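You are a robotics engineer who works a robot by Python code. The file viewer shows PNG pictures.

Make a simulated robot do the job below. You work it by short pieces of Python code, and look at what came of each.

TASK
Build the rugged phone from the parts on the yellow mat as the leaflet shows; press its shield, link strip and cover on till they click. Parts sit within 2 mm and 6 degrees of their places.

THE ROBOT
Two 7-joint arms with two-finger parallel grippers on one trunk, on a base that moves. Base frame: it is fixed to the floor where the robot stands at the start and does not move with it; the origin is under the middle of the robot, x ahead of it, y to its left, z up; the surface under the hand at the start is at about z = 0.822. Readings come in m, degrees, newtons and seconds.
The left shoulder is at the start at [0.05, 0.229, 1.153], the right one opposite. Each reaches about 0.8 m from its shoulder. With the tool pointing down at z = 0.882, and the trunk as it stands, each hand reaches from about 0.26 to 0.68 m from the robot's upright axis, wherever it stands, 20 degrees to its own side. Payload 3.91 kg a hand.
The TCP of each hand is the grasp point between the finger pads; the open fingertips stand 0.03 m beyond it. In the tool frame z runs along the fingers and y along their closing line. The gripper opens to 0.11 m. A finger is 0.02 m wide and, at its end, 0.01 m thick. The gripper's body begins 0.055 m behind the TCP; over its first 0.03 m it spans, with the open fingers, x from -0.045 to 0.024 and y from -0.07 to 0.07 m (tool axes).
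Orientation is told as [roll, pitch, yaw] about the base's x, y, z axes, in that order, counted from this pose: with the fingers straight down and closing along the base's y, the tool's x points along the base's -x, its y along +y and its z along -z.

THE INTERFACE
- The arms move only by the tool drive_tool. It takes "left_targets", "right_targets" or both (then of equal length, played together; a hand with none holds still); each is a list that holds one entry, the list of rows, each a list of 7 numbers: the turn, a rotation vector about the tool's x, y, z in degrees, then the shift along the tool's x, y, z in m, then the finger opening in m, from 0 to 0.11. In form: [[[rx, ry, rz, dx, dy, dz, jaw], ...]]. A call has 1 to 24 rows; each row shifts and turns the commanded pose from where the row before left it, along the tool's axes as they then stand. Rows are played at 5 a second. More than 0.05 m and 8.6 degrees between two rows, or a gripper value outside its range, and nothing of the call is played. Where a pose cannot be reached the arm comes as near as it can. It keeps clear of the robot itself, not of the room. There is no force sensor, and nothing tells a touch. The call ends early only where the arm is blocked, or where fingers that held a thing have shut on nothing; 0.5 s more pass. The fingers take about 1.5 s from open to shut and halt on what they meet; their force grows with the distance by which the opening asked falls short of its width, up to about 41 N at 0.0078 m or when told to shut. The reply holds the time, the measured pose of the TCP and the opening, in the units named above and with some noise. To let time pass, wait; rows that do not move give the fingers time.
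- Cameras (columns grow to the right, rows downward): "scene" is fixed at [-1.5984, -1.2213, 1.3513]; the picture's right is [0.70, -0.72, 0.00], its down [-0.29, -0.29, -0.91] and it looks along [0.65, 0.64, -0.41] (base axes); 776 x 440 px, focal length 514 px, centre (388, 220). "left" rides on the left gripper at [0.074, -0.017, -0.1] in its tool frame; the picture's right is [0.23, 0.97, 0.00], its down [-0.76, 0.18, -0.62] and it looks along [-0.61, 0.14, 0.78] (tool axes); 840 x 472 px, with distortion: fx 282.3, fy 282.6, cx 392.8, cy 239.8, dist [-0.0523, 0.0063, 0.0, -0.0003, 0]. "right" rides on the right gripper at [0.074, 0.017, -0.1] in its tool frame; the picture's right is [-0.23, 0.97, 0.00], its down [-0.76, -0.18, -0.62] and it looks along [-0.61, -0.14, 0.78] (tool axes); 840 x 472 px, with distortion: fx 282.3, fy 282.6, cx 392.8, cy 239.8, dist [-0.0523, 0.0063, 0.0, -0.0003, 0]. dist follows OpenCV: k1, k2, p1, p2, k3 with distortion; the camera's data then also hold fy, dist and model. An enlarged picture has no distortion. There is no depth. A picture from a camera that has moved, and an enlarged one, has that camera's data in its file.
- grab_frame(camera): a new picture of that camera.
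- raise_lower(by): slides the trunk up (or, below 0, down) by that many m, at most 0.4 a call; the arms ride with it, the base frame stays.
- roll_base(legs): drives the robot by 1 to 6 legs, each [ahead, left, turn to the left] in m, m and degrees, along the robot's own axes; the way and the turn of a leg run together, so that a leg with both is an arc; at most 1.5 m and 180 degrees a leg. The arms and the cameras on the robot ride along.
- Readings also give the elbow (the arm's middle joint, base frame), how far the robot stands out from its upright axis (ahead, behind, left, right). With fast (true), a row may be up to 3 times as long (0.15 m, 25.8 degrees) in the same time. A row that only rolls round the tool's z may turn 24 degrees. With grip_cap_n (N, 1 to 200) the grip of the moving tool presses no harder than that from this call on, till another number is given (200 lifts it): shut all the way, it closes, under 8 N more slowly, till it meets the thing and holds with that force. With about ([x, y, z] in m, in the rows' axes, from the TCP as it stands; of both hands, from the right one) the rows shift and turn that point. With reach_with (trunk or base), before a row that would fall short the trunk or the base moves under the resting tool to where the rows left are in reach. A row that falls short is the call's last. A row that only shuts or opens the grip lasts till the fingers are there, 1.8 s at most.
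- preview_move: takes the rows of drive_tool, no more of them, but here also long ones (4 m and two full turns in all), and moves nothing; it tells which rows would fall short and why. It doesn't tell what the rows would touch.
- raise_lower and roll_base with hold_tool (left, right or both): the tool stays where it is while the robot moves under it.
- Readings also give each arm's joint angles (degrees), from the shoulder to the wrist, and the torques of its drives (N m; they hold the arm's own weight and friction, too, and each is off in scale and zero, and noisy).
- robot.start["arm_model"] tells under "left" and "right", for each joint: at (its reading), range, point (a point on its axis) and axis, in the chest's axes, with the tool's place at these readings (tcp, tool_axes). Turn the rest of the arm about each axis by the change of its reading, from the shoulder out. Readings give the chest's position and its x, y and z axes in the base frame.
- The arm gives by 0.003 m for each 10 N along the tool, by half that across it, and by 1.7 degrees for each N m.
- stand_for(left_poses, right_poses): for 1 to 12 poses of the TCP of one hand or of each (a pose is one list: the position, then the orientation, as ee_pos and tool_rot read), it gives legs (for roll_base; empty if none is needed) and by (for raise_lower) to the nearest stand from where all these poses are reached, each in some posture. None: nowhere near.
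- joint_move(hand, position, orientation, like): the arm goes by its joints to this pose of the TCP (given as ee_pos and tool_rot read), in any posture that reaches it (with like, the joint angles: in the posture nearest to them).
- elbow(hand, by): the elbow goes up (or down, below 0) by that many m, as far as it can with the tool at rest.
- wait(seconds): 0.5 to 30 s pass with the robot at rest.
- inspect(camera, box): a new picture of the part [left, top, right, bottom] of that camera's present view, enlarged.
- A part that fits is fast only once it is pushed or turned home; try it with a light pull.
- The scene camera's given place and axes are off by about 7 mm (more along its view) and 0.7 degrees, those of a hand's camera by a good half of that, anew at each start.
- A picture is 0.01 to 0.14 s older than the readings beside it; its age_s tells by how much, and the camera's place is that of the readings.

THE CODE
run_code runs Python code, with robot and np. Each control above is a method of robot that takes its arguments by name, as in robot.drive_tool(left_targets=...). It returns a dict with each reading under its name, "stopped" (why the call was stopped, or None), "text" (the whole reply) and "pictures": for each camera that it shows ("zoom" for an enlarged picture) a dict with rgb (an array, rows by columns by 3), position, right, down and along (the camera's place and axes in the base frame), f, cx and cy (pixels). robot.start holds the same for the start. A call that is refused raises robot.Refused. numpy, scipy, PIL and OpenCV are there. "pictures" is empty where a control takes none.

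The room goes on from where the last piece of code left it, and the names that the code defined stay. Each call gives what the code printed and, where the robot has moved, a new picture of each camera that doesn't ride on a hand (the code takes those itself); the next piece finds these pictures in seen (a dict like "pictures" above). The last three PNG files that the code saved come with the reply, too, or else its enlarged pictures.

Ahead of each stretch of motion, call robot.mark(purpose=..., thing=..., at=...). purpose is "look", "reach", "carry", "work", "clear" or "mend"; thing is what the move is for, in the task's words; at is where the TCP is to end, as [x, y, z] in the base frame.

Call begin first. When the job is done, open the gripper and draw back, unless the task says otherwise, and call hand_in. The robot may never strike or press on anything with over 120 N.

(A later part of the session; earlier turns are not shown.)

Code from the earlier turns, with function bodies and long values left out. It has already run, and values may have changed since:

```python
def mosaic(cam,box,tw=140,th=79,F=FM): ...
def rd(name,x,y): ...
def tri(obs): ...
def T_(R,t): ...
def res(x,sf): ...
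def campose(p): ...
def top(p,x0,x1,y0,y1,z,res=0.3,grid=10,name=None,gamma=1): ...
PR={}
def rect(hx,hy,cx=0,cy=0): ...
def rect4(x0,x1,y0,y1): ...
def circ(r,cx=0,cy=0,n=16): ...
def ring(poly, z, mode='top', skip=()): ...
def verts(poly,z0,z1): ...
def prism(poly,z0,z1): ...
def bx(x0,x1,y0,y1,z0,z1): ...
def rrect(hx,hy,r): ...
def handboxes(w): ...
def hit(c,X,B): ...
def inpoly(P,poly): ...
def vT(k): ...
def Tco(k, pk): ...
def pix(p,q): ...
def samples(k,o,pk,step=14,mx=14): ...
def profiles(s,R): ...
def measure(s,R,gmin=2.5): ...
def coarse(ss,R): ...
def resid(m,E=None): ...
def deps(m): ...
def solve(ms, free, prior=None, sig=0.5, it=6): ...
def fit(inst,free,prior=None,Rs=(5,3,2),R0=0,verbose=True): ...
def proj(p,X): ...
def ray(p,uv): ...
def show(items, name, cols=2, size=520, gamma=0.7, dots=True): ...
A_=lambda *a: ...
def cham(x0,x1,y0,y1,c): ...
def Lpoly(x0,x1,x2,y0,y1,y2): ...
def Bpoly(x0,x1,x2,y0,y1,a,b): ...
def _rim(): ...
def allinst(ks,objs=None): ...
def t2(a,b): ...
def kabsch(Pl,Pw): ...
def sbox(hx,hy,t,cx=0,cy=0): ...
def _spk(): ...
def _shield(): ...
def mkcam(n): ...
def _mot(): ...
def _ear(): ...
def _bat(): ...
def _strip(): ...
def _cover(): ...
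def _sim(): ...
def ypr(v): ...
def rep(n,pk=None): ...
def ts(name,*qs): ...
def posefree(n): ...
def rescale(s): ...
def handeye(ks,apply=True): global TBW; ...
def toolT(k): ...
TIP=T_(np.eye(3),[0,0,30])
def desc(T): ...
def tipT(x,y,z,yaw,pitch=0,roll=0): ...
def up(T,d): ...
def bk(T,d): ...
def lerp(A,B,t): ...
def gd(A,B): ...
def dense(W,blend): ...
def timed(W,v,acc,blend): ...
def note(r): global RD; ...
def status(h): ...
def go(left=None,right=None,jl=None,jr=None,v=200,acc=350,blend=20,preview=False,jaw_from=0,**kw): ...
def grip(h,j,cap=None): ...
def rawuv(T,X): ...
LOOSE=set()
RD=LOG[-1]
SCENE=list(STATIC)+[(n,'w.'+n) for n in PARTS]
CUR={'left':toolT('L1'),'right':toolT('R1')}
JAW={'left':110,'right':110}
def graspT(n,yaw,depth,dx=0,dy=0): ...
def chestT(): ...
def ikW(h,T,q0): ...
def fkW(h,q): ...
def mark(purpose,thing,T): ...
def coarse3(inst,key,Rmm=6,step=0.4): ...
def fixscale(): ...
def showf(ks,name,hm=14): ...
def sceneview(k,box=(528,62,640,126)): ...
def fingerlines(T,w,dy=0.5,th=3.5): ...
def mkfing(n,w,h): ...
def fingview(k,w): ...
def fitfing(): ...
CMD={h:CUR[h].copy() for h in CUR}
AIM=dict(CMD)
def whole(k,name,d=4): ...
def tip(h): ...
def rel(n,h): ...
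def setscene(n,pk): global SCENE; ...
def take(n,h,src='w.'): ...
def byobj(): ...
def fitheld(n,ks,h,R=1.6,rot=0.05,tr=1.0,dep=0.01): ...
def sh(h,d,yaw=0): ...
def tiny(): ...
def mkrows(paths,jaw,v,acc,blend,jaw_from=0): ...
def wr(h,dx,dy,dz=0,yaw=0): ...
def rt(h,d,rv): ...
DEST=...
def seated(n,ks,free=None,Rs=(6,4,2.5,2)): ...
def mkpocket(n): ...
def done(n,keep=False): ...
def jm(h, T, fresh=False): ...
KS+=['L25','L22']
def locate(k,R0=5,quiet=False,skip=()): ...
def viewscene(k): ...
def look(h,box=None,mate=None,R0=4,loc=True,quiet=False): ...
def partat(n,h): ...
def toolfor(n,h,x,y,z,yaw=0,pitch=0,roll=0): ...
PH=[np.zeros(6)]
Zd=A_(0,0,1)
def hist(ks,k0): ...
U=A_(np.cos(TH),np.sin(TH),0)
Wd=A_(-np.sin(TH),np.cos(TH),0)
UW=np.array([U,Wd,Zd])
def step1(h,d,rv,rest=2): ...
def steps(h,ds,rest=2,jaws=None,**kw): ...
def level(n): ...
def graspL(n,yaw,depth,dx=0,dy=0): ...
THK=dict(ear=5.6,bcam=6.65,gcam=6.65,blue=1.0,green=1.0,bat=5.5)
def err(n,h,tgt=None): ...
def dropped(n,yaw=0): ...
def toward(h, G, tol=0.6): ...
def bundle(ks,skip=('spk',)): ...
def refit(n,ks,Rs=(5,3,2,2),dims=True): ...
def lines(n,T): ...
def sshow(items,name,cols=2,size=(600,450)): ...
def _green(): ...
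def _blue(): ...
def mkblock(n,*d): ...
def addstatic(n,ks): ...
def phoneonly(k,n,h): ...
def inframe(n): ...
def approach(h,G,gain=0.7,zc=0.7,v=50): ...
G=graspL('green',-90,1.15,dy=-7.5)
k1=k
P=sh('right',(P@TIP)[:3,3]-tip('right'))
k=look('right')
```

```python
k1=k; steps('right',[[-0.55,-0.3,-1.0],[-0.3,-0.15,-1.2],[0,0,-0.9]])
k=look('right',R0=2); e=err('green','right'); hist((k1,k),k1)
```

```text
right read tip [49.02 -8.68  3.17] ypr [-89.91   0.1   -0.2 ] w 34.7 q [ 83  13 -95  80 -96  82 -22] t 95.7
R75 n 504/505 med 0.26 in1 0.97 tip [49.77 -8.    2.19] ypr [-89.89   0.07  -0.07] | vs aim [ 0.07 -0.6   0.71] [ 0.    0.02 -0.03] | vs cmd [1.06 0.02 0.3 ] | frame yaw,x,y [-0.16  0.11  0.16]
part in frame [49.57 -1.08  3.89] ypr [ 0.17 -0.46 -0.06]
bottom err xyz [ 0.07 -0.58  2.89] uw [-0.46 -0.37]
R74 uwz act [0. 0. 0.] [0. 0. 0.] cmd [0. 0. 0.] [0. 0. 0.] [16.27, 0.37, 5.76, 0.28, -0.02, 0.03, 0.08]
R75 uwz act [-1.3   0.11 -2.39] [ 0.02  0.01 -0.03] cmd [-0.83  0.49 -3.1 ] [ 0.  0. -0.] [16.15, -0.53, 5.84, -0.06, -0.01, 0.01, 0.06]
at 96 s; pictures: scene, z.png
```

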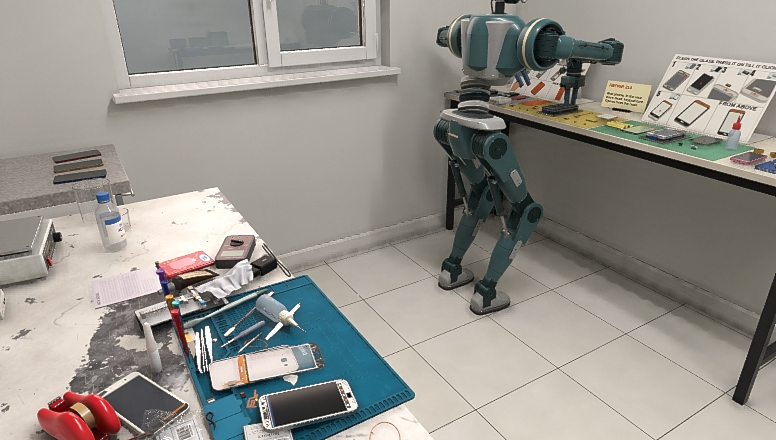

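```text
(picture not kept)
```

```python
k1=k; steps('right',[0.55*Wd+0.15*U-1.0*Zd])
k=look('right',R0=2); e=err('green','right'); hist((k1,k),k1)
```

```text
right read tip [48.44 -7.26  2.77] ypr [-89.81   0.     0.  ] w 34.7 q [ 83  13 -95  80 -96  82 -22] t 96.4
R76 n 501/503 med 0.26 in1 0.97 tip [48.83 -7.41  2.13] ypr [-89.86   0.07  -0.06] | vs aim [-0.55  0.18  0.95] [ 0.01 -0.01  0.03] | vs cmd [0.51 0.2  1.25] | frame yaw,x,y [-0.16  0.1   0.15]
part in frame [48.63 -0.49  3.84] ypr [ 0.2  -0.47 -0.06]
bottom err xyz [-0.86  0.01  2.84] uw [-0.43  0.74]
R75 uwz act [0. 0. 0.] [0. 0. 0.] cmd [0. 0. 0.] [0. 0. 0.] [16.15, -0.53, 5.84, -0.06, -0.01, 0.01, 0.06]
R76 uwz act [ 0.01  1.11 -0.05] [-0.   -0.01  0.03] cmd [ 0.15  0.55 -1.  ] [-0.  0.  0.] [16.03, -0.16, 5.78, -0.1, -0.05, -0.01, 0.03]
at 96 s; pictures: scene, z.png
```

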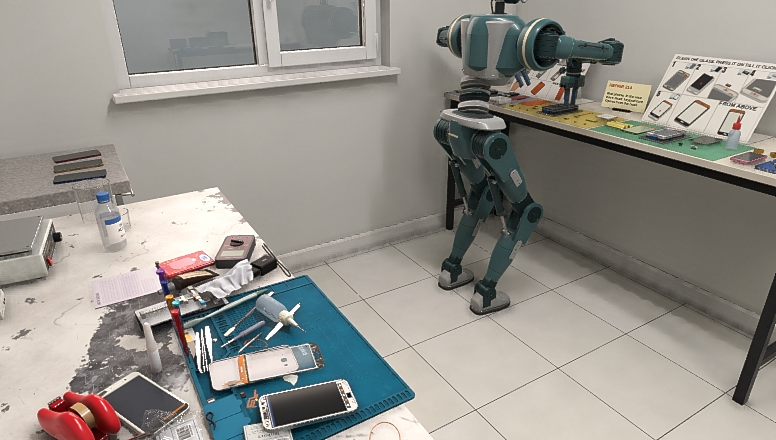

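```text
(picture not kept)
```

```python
k1=k; steps('right',[-0.7*Wd+0.4*U-0.8*Zd])
k=look('right',R0=2); e=err('green','right'); hist((k1,k),k1)
```

```text
right read tip [48.2  -8.08  3.27] ypr [-89.81   0.1   -0.1 ] w 34.7 q [ 83  13 -95  80 -96  82 -22] t 97.1
R77 n 498/501 med 0.25 in1 0.97 tip [48.79 -7.43  1.  ] ypr [-89.88   0.08  -0.07] | vs aim [-0.84 -0.   -0.33] [ 0.    0.01 -0.02] | vs cmd [-0.33  0.2   0.91] | frame yaw,x,y [-0.16  0.1   0.15]
part in frame [48.6 -0.5  2.7] ypr [ 0.18 -0.46 -0.05]
bottom err xyz [-0.9 -0.   1.7] uw [-0.47  0.76]
R76 uwz act [0. 0. 0.] [0. 0. 0.] cmd [0. 0. 0.] [0. 0. 0.] [16.03, -0.16, 5.78, -0.1, -0.05, -0.01, 0.03]
R77 uwz act [-0.03  0.01 -1.13] [ 0.01  0.   -0.02] cmd [ 0.4 -0.7 -0.8] [-0.  0. -0.] [16.16, -0.35, 5.71, 0.14, -0.01, 0.0, 0.07]
at 97 s; pictures: scene, z.png
```

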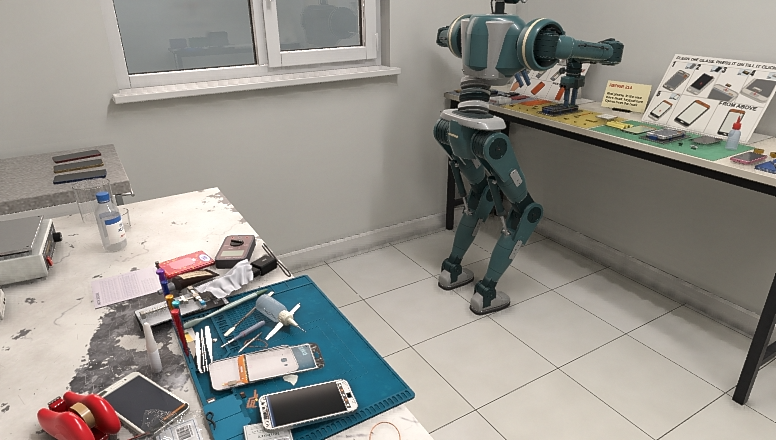

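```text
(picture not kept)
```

```python
k1=k; steps('right',[-0.5*Wd+0.55*U,-0.15*Wd+0.15*U],jaws=[None,37.5]); dropped('green')
k=look('right',R0=2); hist((k,),k1)
seated('green',[k],Rs=(8,6,4,2.5,2)); inframe('green')
show([(k,[50,0,0],46)],'a',1,(900,900),gamma=0.6,dots=False)
```

```text
right read tip [49.46 -8.17  2.47] ypr [-89.81   0.1   -0.1 ] w 37.6 q [ 83  13 -95  80 -96  82 -22] t 98.0
R78 n 452/456 med 0.27 in1 0.97 tip [50.07 -7.63  1.26] ypr [-89.94   0.01  -0.11] | vs aim [ 0.36 -0.47  0.26] [-0.07  0.04 -0.05] | vs cmd [ 0.03 -0.27  1.17] | frame yaw,x,y [ 0.04  0.27 -0.03]
R78 uwz act [ 0.52 -1.2   0.26] [-0.    0.08 -0.05] cmd [ 0.7  -0.65  0.  ] [0. 0. 0.] [16.79, 0.18, 5.79, 0.11, -0.17, -0.22, 0.07]
fit n 226/269 med 0.14 in1 0.96
green pos [49.61 -0.16 -0.8 ] ypr [-0.13 -0.06  0.06] dim [ 17.49  33.44  -9.57  14.45   1.     1.5  -15.5   12.44  14.44   1.1  -13.51   8.46   2.56   6.04   0.93   0.22]
green in frame [49.33 -0.16 -0.8 ] [-0.17 -0.06  0.06]
at 98 s; pictures: scene, z.png, a.png
```

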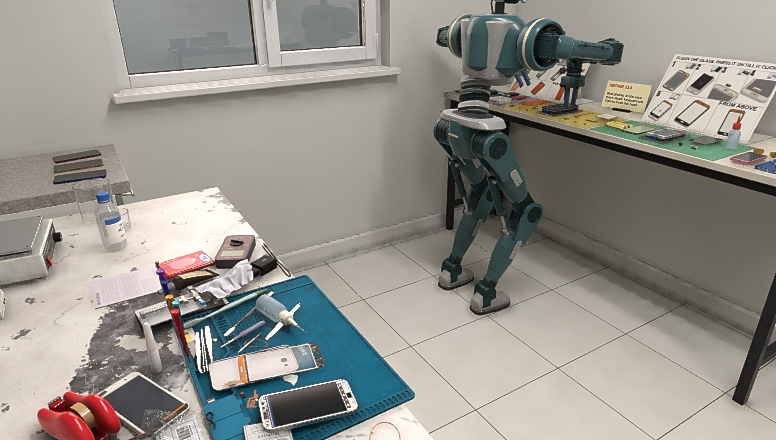

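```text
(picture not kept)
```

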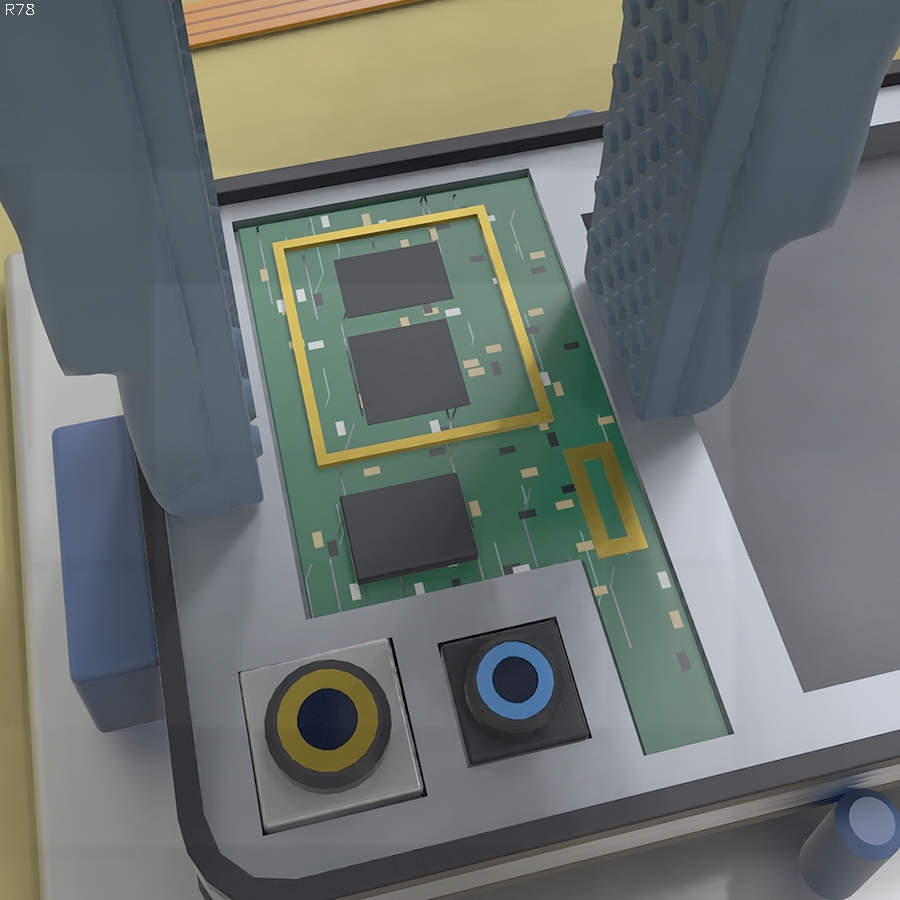

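```python
done('green'); PH[0]=A_(0,0,-0.05,0.27,0.15,0)
refit('shield',KS); GS=graspT('shield',180,1.2,dx=1.0); GB=graspL('bat',-90,2.0); RW=T_(np.eye(3),[0,-30,55])@GB
mark('reach','shield',GS)
go(right=[up(CUR['right'],45),RW],left=[bk(GS,9)],jr=77,v=170,jaw_from=3)
k=look('left',R0=5); KS.append(k); byobj(); refit('shield',KS); rel('shield','left'); show([(k,PR['w.shield'][3:],28)],'a',1,(700,600))
```

```text
fit n 1272/1302 med 0.44 in1 0.75
shield pos [-33.7  118.45 -16.41] ypr [-91.16 -40.98   0.73] dim [10.97 12.86  2.27  7.01  9.01  0.55]
left read tip [-33.65 122.07 -10.71] ypr [89.29 40.9  -0.3 ] w 33.8 q [ 70  59 -94 110 -74  44 -55] t 100.5
right read tip [  63.09 -231.94   40.47] ypr [-88.71   0.3   -0.  ] w 76.5 q [ 87  46 -94  93 -92  84 -45] t 100.5
L79 n 489/493 med 0.23 in1 0.92 tip [-33.97 122.47 -10.99] ypr [89.27 41.01 -0.36] | vs aim [-0.25 -0.34 -1.12] [-0.03  0.28  0.19] | vs cmd [ 0.38 -0.18 -1.64] | frame yaw,x,y [ 0.04  0.3  -0.06]
{'pB': (27, 0.2), 'rim': (118, 0.19), 'screw': (20, 0.3), 'mat': (29, 0.08), 'shield': (122, 0.55), 'cover': (46, 0.32), 'pV': (22, 0.21), 'bkE': (59, 0.48), 'pU': (38, 0.08), 'pM': (8, 0.21)}
fit n 1393/1425 med 0.42 in1 0.76
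shield pos [-33.71 118.46 -16.43] ypr [-91.14 -40.98   0.72] dim [10.95 12.86  2.28  7.01  9.01  0.55]
tool in shield tip [ 0.54 -0.26  6.73] ypr [-179.69    0.02    0.09]
at 101 s; pictures: scene, z.png, a.png
```

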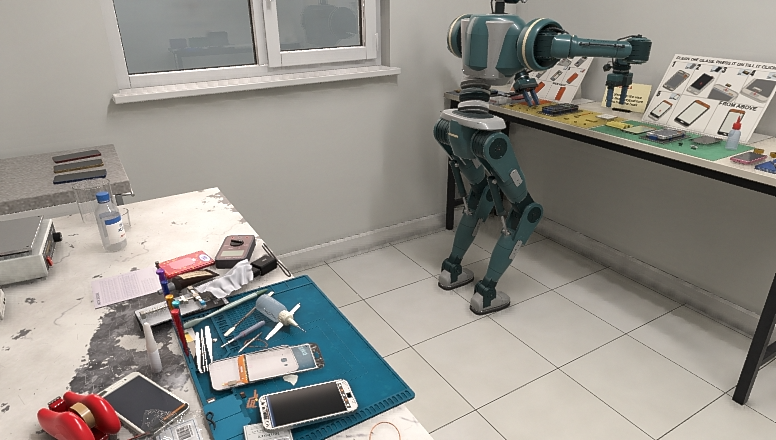

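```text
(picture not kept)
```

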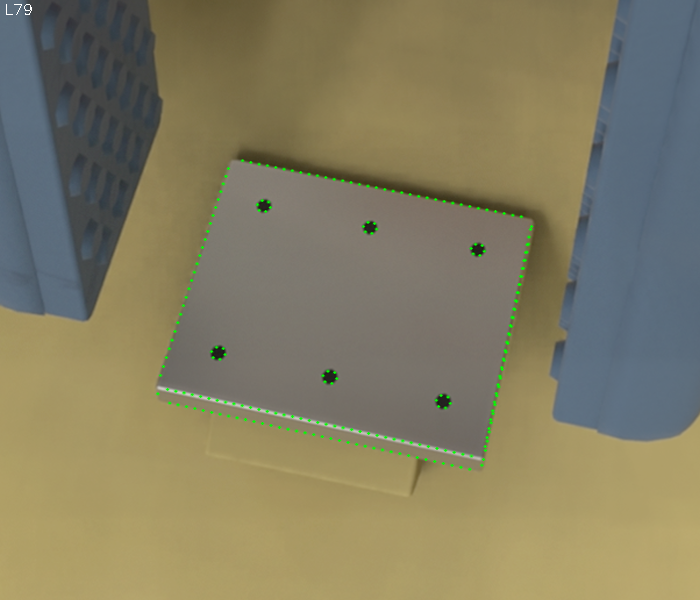

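```python
GS=graspT('shield',180,1.1,dx=1.2); approach('left',GS,gain=1,zc=0)
k1=k; k=look('left',R0=3); rel('shield','left'); hist((k,),k1)
```

```text
left read tip [-34.4  116.66 -17.07] ypr [89.29 41.   -0.4 ] w 33.8 q [ 69  58 -94 110 -75  43 -54] t 101.6
L80 n 528/531 med 0.24 in1 0.93 tip [-33.75 117.68 -16.72] ypr [89.28 41.02 -0.4 ] | vs aim [-0.02  0.85 -0.25] [-0.01 -0.02  0.03] | vs cmd [ 0.35  0.67 -1.89] | frame yaw,x,y [ 0.05  0.3  -0.08]
tool in shield tip [ 0.39 -0.04 -0.73] ypr [-179.68    0.03    0.05]
L80 uwz act [-3.99 -2.65 -5.73] [-0.03 -0.    0.03] cmd [-4.7  -3.13 -5.47] [ 0. -0.  0.] [10.09, 1.95, 5.98, 3.04, 0.21, -0.42, -0.04]
at 102 s; pictures: scene, z.png
```

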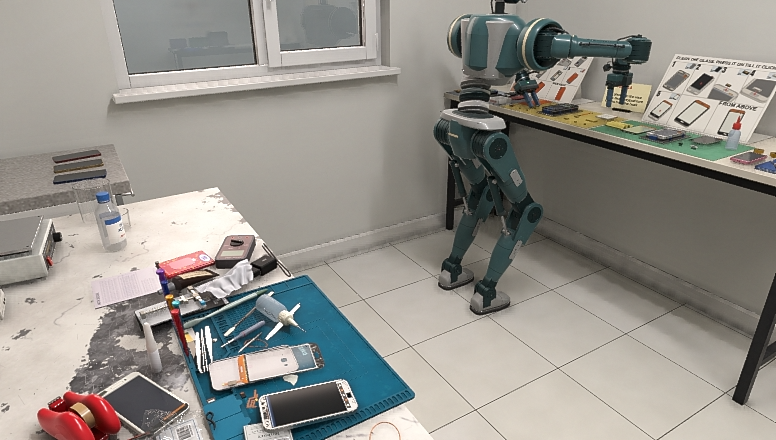

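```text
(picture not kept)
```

```python
KS.append(k); grip('left',22.5,cap=4); LOOSE.add('shield')
k1=k; k=look('left',R0=2); rel('shield','left'); hist((k,),k1); take('shield','left'); viewscene(k); fitheld('shield',[k],'left',rot=0.5,dep=0.1); show([(k,PR['w.shield'][3:],26)],'a',1,(700,600))
```

```text
left read tip [-34.4  116.66 -17.07] ypr [89.29 41.   -0.4 ] w 25.7 q [ 69  58 -94 110 -75  43 -54] t 102.6
L81 n 407/408 med 0.19 in1 0.96 tip [-33.78 117.69 -16.75] ypr [89.28 41.03 -0.4 ] | vs aim [-0.06  0.86 -0.28] [-0.03 -0.03  0.03] | vs cmd [ 0.32  0.68 -1.92] | frame yaw,x,y [ 0.04  0.28 -0.08]
tool in shield tip [ 0.37 -0.07 -0.75] ypr [-179.69    0.05    0.05]
L81 uwz act [-0.    0.04 -0.04] [-0.01  0.01 -0.  ] cmd [0. 0. 0.] [0. 0. 0.] [10.16, 1.84, 5.86, 2.83, 0.24, -0.46, -0.04]
held n 79/79 med 0.32 in1 0.97 | tool in part tip [ 0.37  0.08 -0.74] ypr [-179.97   -0.37    0.04]
part in frame [-34.05 118.57 -16.44] ypr [-90.8  -41.4    0.46]
at 103 s; pictures: scene, z.png, a.png
```

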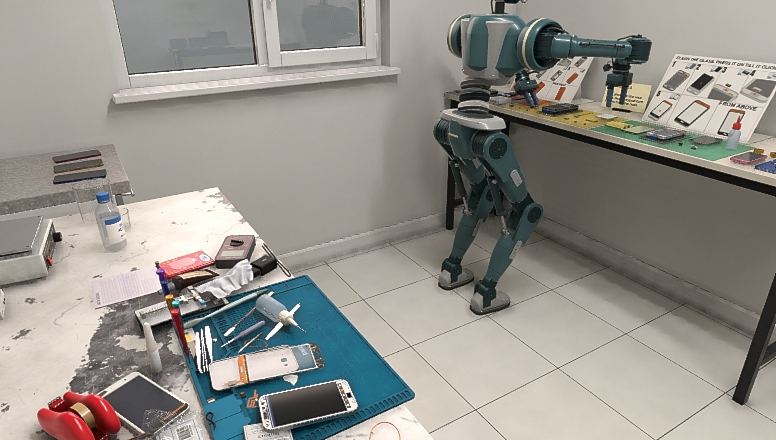

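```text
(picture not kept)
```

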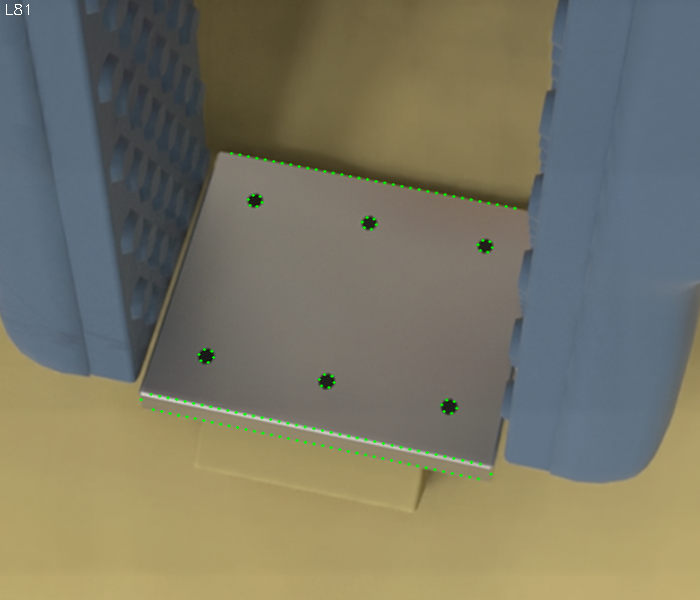

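```python
THK['shield']=2.2; DEST['shield']=(50.85,-15.75,1.2,None)
P=toolfor('shield','left',50.85,-15.75,0.75+7.5,yaw=180); print(desc(P)); mark('carry','shield',up(P,-4.5))
go(left=[up(CUR['left'],46),up(P,20),P],v=170,acc=300,blend=18)
setscene('green','p.green')
k=look('left',R0=5); byobj(); fitheld('shield',[k],'left',rot=0.3); e=err('shield','left'); show([(k,tip('left'),36)],'a',1,(800,700))
```

```text
tip [ 50.77 -15.86   7.51] ypr [ 0.07 -0.37  0.04]
left read tip [ 49.26 -16.93   9.27] ypr [ 0.29 -0.6   0.  ] w 25.7 q [  87    7 -101   77  -91   79 -110] t 106.9
L82 n 761/791 med 0.28 in1 0.93 tip [ 49.07 -16.67   9.02] ypr [ 0.17 -0.55  0.08] | vs aim [-1.7  -0.81  1.52] [ 0.04 -0.18  0.1 ] | vs cmd [-0.89  0.14 -0.61] | frame yaw,x,y [ 0.06  0.29 -0.05]
{'pB': (116, 0.11), 'rim': (180, 0.3), 'mat': (37, 0.24), 'bat': (38, 0.53), 'strip': (111, 0.34), 'cover': (90, 0.27), 'pE': (25, 0.41), 'bkA': (58, 0.73), 'bkE': (53, 0.25), 'pU': (3, 0.45), 'pM': (50, 0.23)}
held n 79/79 med 0.18 in1 0.94 | tool in part tip [ 0.32  0.07 -0.74] ypr [-179.98   -0.1     0.03]
part in frame [ 49.08 -16.6    9.77] ypr [-179.91    0.44   -0.05]
part in frame [ 49.08 -16.6    9.77] ypr [-179.91    0.44   -0.05]
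bottom err xyz [-1.75 -0.85  7.57] uw [-1.63  1.06]
at 107 s; pictures: scene, z.png, a.png
```

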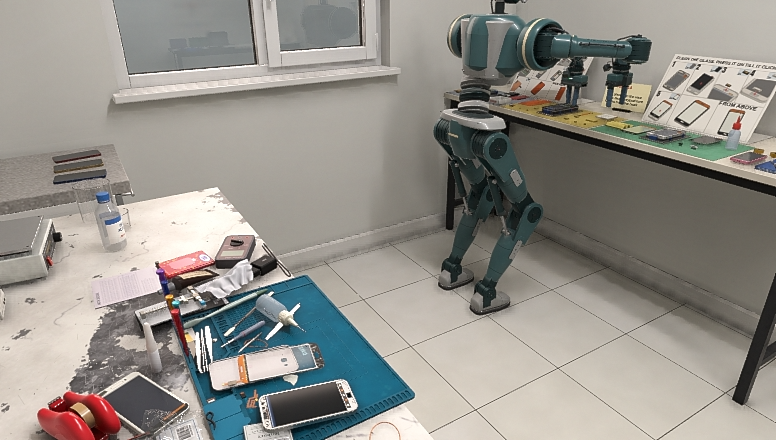

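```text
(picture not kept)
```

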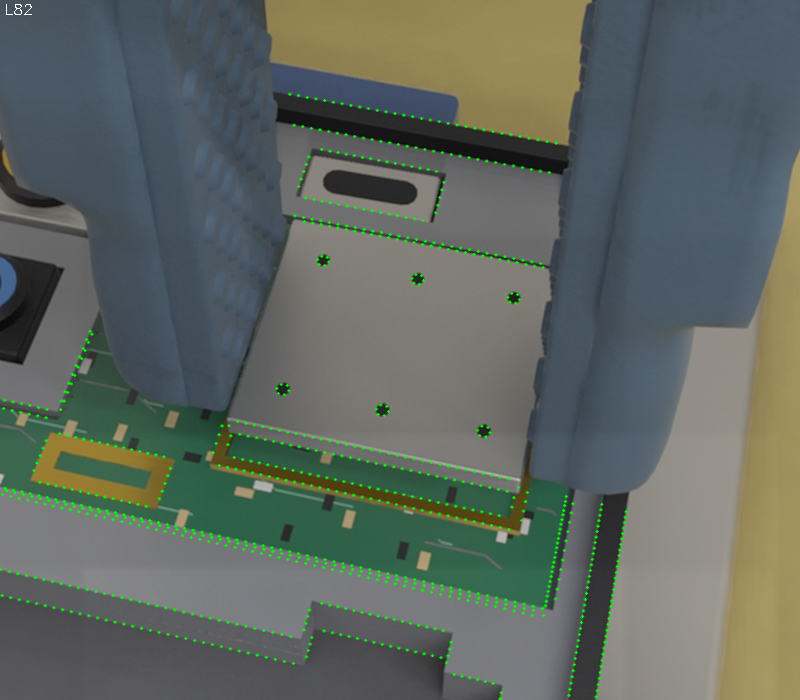

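```python
import inspect as _i
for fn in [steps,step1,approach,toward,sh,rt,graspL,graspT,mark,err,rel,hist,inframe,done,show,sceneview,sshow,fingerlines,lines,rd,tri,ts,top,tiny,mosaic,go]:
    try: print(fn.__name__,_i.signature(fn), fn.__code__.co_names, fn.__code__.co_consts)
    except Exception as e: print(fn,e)
print(SCENE,LOOSE,DEST,THK)
print(desc(CUR['left']),desc(CUR['right']),JAW)
whole(k,'a')
show([(k,A_(50,-16,3),26)],'b',1,1000)
```

```text
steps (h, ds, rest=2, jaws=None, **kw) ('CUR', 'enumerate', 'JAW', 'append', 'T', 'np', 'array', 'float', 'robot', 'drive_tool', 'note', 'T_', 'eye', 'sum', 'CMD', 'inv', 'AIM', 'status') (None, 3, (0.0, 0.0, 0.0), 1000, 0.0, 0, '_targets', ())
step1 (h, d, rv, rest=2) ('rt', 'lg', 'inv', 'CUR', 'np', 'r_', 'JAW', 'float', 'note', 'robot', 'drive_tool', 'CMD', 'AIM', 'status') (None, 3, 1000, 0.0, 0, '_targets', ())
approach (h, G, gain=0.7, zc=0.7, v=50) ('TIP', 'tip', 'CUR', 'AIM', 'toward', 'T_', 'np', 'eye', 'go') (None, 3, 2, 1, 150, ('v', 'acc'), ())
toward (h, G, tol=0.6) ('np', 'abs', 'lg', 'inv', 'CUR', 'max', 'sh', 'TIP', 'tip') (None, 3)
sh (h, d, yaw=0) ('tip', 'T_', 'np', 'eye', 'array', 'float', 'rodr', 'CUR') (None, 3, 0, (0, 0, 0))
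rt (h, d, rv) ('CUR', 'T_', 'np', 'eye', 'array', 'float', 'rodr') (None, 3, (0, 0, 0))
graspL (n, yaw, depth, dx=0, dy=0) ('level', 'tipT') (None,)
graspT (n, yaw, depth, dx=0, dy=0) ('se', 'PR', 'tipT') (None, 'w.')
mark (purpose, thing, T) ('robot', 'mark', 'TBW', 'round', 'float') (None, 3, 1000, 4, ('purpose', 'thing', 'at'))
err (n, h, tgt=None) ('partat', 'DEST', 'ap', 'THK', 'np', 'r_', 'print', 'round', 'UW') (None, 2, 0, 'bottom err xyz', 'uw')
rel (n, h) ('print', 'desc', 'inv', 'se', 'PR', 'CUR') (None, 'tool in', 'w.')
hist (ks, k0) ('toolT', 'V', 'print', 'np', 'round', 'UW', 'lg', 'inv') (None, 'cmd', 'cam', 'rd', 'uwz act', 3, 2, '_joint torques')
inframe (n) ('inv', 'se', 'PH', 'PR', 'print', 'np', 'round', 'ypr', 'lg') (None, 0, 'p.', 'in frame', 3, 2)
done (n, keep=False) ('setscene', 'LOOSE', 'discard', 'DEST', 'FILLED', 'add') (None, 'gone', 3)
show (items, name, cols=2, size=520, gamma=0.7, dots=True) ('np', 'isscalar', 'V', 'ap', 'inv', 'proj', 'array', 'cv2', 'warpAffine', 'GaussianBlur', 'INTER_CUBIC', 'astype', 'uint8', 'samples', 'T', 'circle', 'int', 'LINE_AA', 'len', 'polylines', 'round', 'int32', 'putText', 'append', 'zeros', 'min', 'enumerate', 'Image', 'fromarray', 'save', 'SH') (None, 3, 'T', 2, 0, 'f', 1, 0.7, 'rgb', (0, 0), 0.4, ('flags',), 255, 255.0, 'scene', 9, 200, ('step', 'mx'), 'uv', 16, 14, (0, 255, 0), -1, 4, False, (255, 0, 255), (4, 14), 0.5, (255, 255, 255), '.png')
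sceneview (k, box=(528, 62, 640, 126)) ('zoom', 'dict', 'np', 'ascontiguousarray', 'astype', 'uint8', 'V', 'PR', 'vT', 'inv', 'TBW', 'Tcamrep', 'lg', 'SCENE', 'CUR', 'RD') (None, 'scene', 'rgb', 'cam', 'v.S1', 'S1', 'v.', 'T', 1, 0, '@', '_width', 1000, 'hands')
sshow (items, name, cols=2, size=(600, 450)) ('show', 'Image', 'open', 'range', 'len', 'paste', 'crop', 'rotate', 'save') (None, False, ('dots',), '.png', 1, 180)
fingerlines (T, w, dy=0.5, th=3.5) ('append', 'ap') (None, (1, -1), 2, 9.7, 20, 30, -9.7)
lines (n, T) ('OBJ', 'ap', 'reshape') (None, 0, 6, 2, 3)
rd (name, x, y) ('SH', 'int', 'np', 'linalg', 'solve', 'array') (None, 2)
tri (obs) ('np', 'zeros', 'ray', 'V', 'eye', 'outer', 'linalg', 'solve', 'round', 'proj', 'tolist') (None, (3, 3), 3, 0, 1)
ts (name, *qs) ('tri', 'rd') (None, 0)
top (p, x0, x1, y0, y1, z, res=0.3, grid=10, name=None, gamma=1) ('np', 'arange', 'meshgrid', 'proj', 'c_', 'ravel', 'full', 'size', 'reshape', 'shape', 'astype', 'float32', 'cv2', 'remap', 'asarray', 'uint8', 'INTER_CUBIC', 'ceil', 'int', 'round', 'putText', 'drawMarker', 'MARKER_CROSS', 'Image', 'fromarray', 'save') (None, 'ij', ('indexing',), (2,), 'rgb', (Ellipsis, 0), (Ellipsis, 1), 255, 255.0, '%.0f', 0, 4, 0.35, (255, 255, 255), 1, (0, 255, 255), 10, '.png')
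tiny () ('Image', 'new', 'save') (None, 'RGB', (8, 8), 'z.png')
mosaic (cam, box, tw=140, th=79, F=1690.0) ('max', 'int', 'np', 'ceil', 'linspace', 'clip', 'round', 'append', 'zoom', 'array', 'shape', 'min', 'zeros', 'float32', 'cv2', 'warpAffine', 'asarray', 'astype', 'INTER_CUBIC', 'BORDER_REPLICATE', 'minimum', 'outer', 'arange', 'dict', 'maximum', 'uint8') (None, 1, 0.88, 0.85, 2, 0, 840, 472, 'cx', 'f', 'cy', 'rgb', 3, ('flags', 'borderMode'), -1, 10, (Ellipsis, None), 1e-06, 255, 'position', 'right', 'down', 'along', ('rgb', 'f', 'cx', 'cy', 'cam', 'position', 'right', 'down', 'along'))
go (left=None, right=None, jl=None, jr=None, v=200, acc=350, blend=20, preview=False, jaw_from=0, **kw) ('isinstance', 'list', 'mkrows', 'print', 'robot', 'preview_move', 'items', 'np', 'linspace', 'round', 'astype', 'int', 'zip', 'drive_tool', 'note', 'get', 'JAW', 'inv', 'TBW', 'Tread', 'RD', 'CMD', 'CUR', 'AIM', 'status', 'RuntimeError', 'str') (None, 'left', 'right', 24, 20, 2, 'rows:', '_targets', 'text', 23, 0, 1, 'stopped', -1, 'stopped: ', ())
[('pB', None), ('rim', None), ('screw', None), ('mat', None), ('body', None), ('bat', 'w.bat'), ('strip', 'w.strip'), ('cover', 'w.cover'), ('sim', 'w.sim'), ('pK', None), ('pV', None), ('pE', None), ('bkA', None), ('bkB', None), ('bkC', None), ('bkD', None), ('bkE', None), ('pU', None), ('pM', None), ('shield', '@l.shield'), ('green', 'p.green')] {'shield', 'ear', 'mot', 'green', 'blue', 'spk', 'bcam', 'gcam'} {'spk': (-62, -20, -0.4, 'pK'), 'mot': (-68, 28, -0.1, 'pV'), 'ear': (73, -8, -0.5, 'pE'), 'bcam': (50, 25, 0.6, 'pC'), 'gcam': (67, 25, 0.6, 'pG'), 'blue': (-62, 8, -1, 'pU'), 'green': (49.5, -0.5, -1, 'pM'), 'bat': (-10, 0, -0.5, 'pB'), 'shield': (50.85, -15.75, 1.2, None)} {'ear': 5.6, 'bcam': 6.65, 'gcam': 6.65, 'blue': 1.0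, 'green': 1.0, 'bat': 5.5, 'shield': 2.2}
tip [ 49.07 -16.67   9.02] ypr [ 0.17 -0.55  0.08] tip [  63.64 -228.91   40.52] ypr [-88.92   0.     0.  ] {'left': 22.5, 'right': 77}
at 107 s; pictures: a.png, b.png
```

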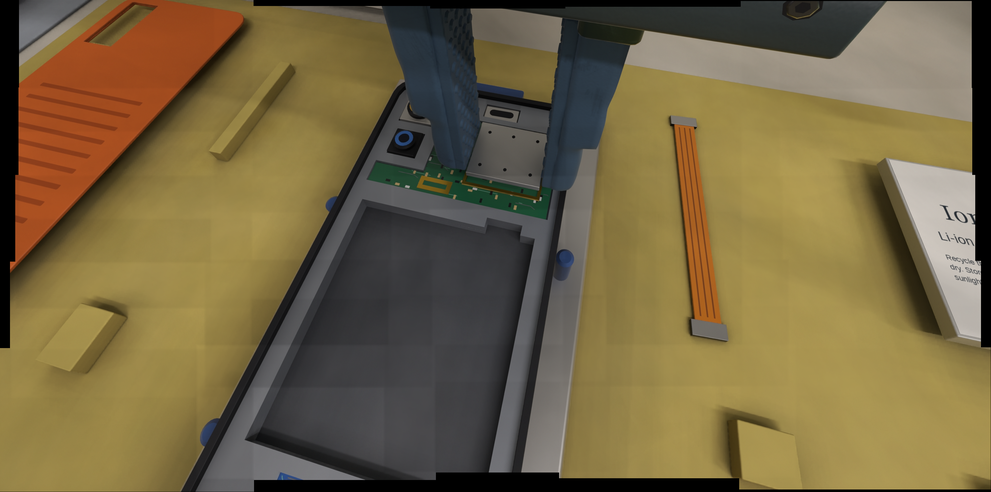

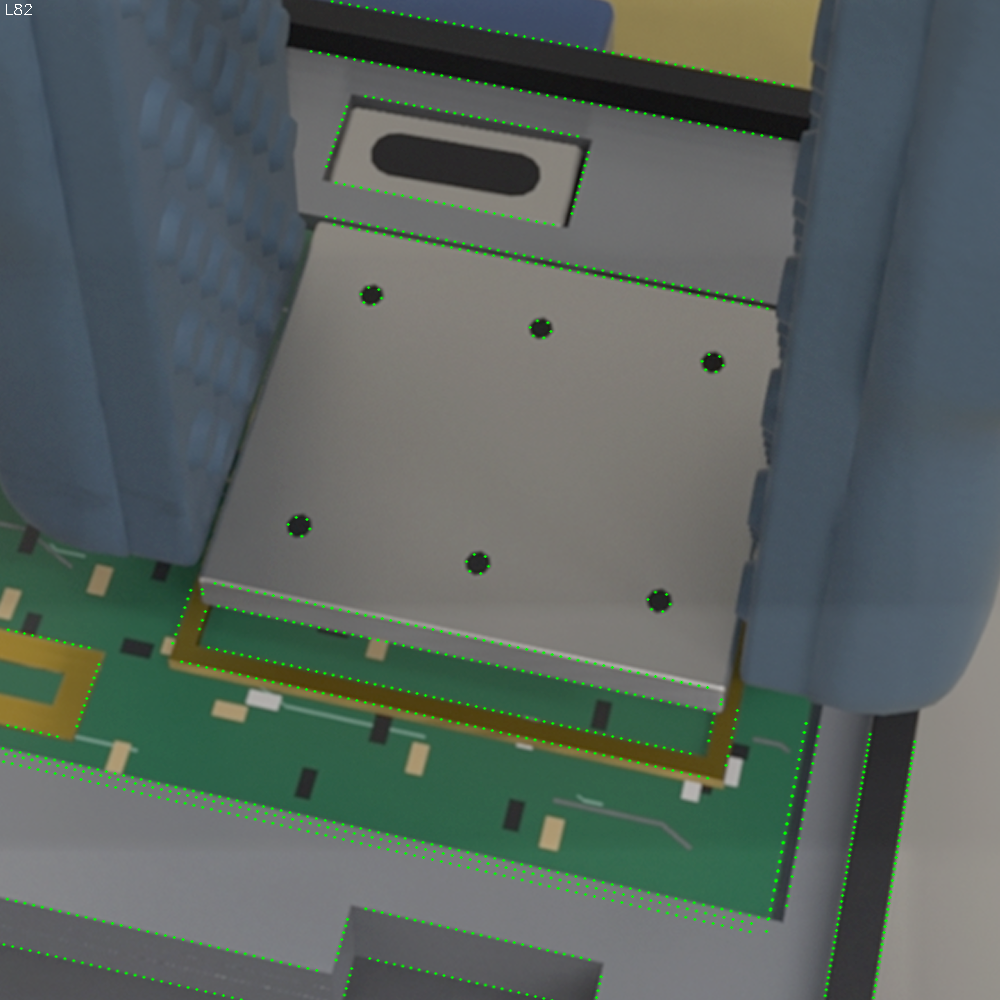

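```python
print(np.round(PR['green'],2),np.round(PR['p.green'],2),np.round(PR['shield'],2))
err('shield','left'); print(U,Wd,Zd,UW)
print(desc(AIM['left']),desc(CMD['left']),desc(CUR['left']))
print(RD['text'])
```

```text
[ 17.49  33.44  -9.57  14.45   1.     1.5  -15.5   12.44  14.44   1.1  -13.51   8.46   2.56   6.04   0.93   0.22] [ 0.06 -0.06 -0.13 49.61 -0.16 -0.8 ] [10.95 12.86  2.28  7.01  9.01  0.55]
part in frame [ 49.08 -16.6    9.77] ypr [-179.91    0.44   -0.05]
bottom err xyz [-1.75 -0.85  7.57] uw [-1.63  1.06]
[0.518  0.8554 0.    ] [-0.8554  0.518   0.    ] [0. 0. 1.] [[ 0.518   0.8554  0.    ]
 [-0.8554  0.518   0.    ]
 [ 0.      0.      1.    ]]
tip [ 50.77 -15.86   7.51] ypr [ 0.07 -0.37  0.04] tip [ 49.96 -16.81   9.64] ypr [-0.11 -0.54  0.05] tip [ 49.07 -16.67   9.02] ypr [ 0.17 -0.55  0.08]
clock: 106.9
left_ee_pos: [0.6489, -0.1696, 0.885]
left_tool_rot: [0.0, -0.6, -14.0]
left_width: 0.0257
left_joint angles: [87.3, 7.4, -100.6, 76.7, -90.7, 78.7, -109.9]
left_joint torques: [14.26, -0.46, 5.97, 0.67, -0.11, -0.1, -0.07]
left_elbow: [0.5978, 0.1242, 1.1353]
right_ee_pos: [0.6094, -0.3815, 0.9161]
right_tool_rot: [0.0, 0.3, -103.0]
right_width: 0.0765
right_joint angles: [86.7, 46.0, -93.8, 92.7, -92.5, 83.8, -44.6]
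right_joint torques: [14.58, 0.87, 5.93, -0.4, -0.02, -0.01, 0.04]
right_elbow: [0.3459, -0.5259, 1.139]
left joints allow a turn about the tool's z of: [60.0, -280.0]
trunk travel left (down, up): [-0.373, 0.13]
robot x, y, heading: [0.1841, -0.0316, -14.6]
stands out: [0.554, 0.295, 0.313, 0.502]
chest position: [0.1861, -0.0289, 1.1516]
chest axes: [[0.9677, -0.252, 0.0], [0.252, 0.9677, 0.0], [0.0, 0.0, 1.0]]
at 107 s; pictures: none, as the robot has not moved
```

```python
G=toolfor('shield','left',50.85,-15.75,3.9,180)
mark('carry','shield',G)
steps('left',[[1.7,0.85,-3.6]])
k0=k; k=look('left'); fitheld('shield',[k],'left',R=0); err('shield','left'); hist([k],k0)
```

```text
left read tip [ 51.97 -15.78   6.07] ypr [-0.21 -0.6   0.1 ] w 25.7 q [  87    7 -101   76  -91   78 -111] t 107.7
L83 n 722/754 med 0.29 in1 0.94 tip [ 51.58 -15.32   5.68] ypr [ 0.01 -0.55  0.06] | vs aim [0.81 0.5  0.25] [-0.02  0.   -0.16] | vs cmd [-0.09  0.65 -0.36] | frame yaw,x,y [ 0.06  0.28 -0.05]
held n 79/79 med 0.21 in1 0.86 | tool in part tip [ 0.31  0.07 -0.74] ypr [-179.98   -0.11    0.03]
part in frame [ 51.58 -15.25   6.42] ypr [179.93   0.44  -0.03]
part in frame [ 51.58 -15.25   6.42] ypr [179.93   0.44  -0.03]
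bottom err xyz [0.75 0.5  4.22] uw [ 0.81 -0.38]
L83 uwz act [ 2.46 -1.44 -3.35] [-0.01  0.02 -0.16] cmd [ 1.6  -1.02 -3.6 ] [-0.  0.  0.] [14.54, 0.01, 5.85, 0.58, -0.08, -0.04, -0.07]
at 108 s; pictures: scene, z.png
```

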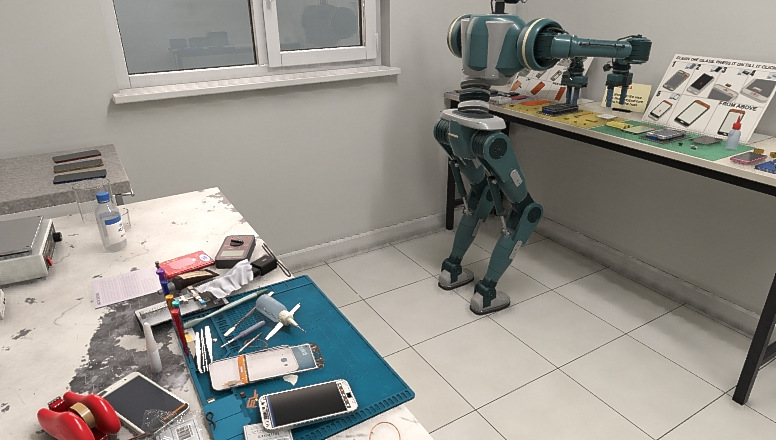

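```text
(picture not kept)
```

```python
steps('left',[-0.85*U+0.2*Wd-2.4*Zd])
k0=k; k=look('left'); fitheld('shield',[k],'left',R=0); err('shield','left'); hist([k],k0)
```

```text
left read tip [ 52.07 -16.58   3.77] ypr [-0.31 -0.6   0.1 ] w 25.7 q [  87    7 -101   76  -91   78 -111] t 108.3
L84 n 750/779 med 0.28 in1 0.92 tip [ 51.27 -16.     3.35] ypr [-0.26 -0.54  0.07] | vs aim [ 0.3  -0.05  0.07] [ 0.01  0.01 -0.27] | vs cmd [ 0.21  0.6  -0.29] | frame yaw,x,y [ 0.05  0.29 -0.04]
held n 79/79 med 0.16 in1 0.90 | tool in part tip [ 0.31  0.07 -0.74] ypr [-179.98   -0.11    0.03]
part in frame [ 51.27 -15.94   4.09] ypr [179.67   0.43  -0.04]
part in frame [ 51.27 -15.94   4.09] ypr [179.67   0.43  -0.04]
bottom err xyz [ 0.43 -0.19  1.89] uw [ 0.06 -0.47]
L84 uwz act [-0.74 -0.09 -2.33] [ 0.01 -0.   -0.27] cmd [-0.85  0.2  -2.4 ] [-0. -0. -0.] [14.31, -0.58, 5.89, 0.88, -0.14, -0.1, -0.03]
at 108 s; pictures: scene, z.png
```

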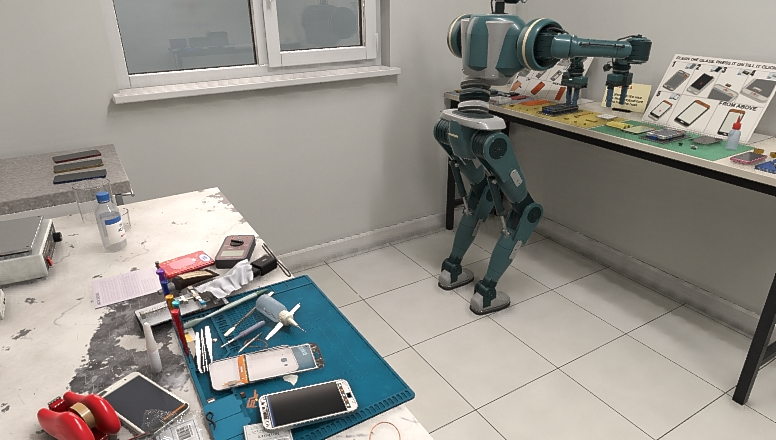

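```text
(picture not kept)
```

```python
show([(k,A_(50,-16,2),28)],'b',1,1000,dots=False)
```

```text
at 108 s; pictures: b.png
```

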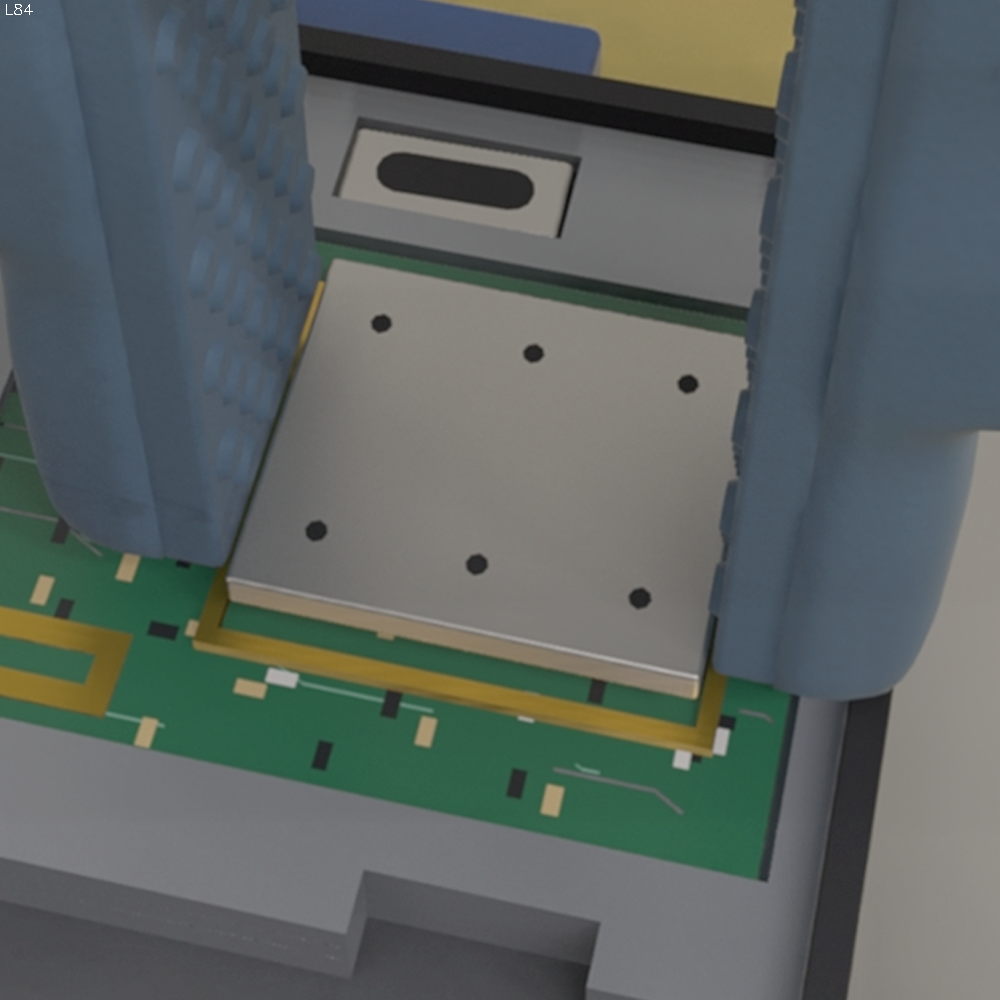

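```python
grip('left',29.5)
dropped('shield',yaw=180); k0=k; k=look('left'); hist([k],k0)
seated('shield',[k],free=[0,1,2,3,4,5],Rs=(10,6,4,2.5,2)); inframe('shield')
show([(k,A_(50,-16,2),28)],'b',1,1000,dots=False)
```

```text
left read tip [ 51.98 -16.6    3.67] ypr [-0.31 -0.6   0.1 ] w 29.3 q [  87    7 -101   76  -91   78 -111] t 108.9
L85 n 788/817 med 0.28 in1 0.93 tip [ 51.21 -16.07   3.11] ypr [-0.26 -0.54  0.07] | vs aim [ 0.25 -0.13 -0.17] [ 0.01  0.   -0.27] | vs cmd [ 0.16  0.53 -0.53] | frame yaw,x,y [ 0.05  0.29 -0.03]
L85 uwz act [-0.09  0.01 -0.24] [-0.   -0.01 -0.  ] cmd [0. 0. 0.] [0. 0. 0.] [14.74, -0.16, 5.95, 0.97, -0.1, -0.04, -0.04]
fit n 79/123 med 0.49 in1 0.72
shield pos [ 50.74 -15.91   2.12] ypr [179.69   1.22  -0.56] dim [10.95 12.86  2.28  7.01  9.01  0.55]
shield in frame [ 50.44 -15.93   2.12] [179.63   1.22  -0.56]
at 109 s; pictures: scene, z.png, b.png
```

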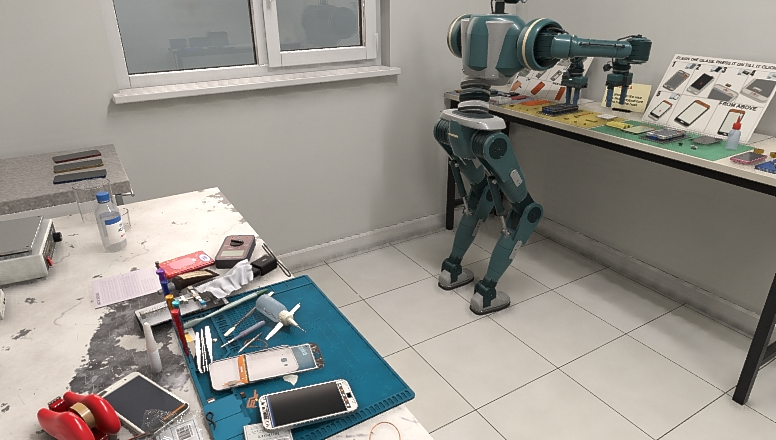

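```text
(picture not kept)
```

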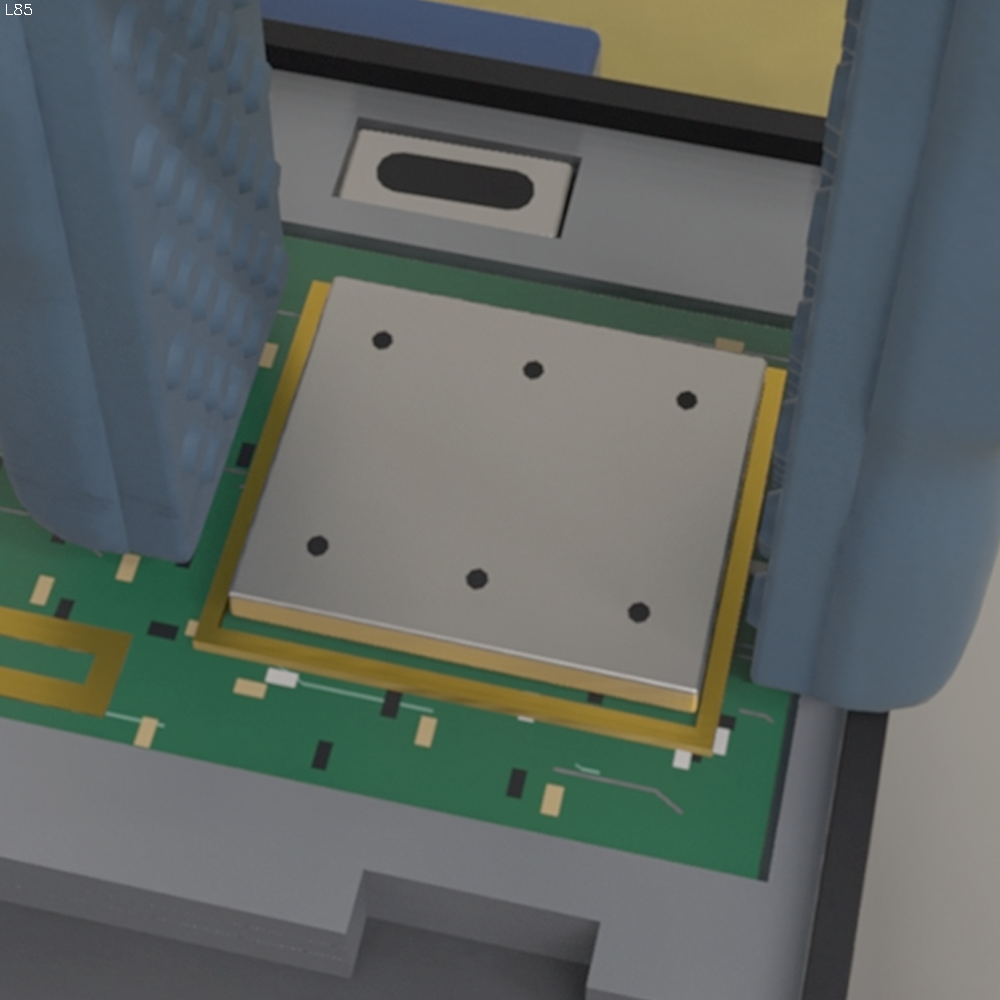

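```python
for z0 in (2.6,3.0,3.3):
    PR['p.shield']=A_(0,0,179.7,51.5,-15.95,z0); seated('shield',[k],free=[0,1,2,3,4,5],Rs=(6,4,2.5,2)); inframe('shield')
show([(k,A_(50,-16,2),22)],'b',1,1000)
```

```text
fit n 123/123 med 0.23 in1 0.92
shield pos [ 51.59 -15.93   2.41] ypr [179.67   0.06   0.05] dim [10.95 12.86  2.28  7.01  9.01  0.55]
shield in frame [ 51.28 -15.95   2.41] [179.62   0.06   0.05]
fit n 123/123 med 0.23 in1 0.92
shield pos [ 51.59 -15.93   2.41] ypr [179.67   0.06   0.05] dim [10.95 12.86  2.28  7.01  9.01  0.55]
shield in frame [ 51.28 -15.95   2.41] [179.62   0.06   0.05]
fit n 123/123 med 0.22 in1 0.92
shield pos [ 51.59 -15.93   2.41] ypr [179.67   0.06   0.05] dim [10.95 12.86  2.28  7.01  9.01  0.55]
shield in frame [ 51.28 -15.95   2.41] [179.62   0.06   0.05]
at 109 s; pictures: b.png
```

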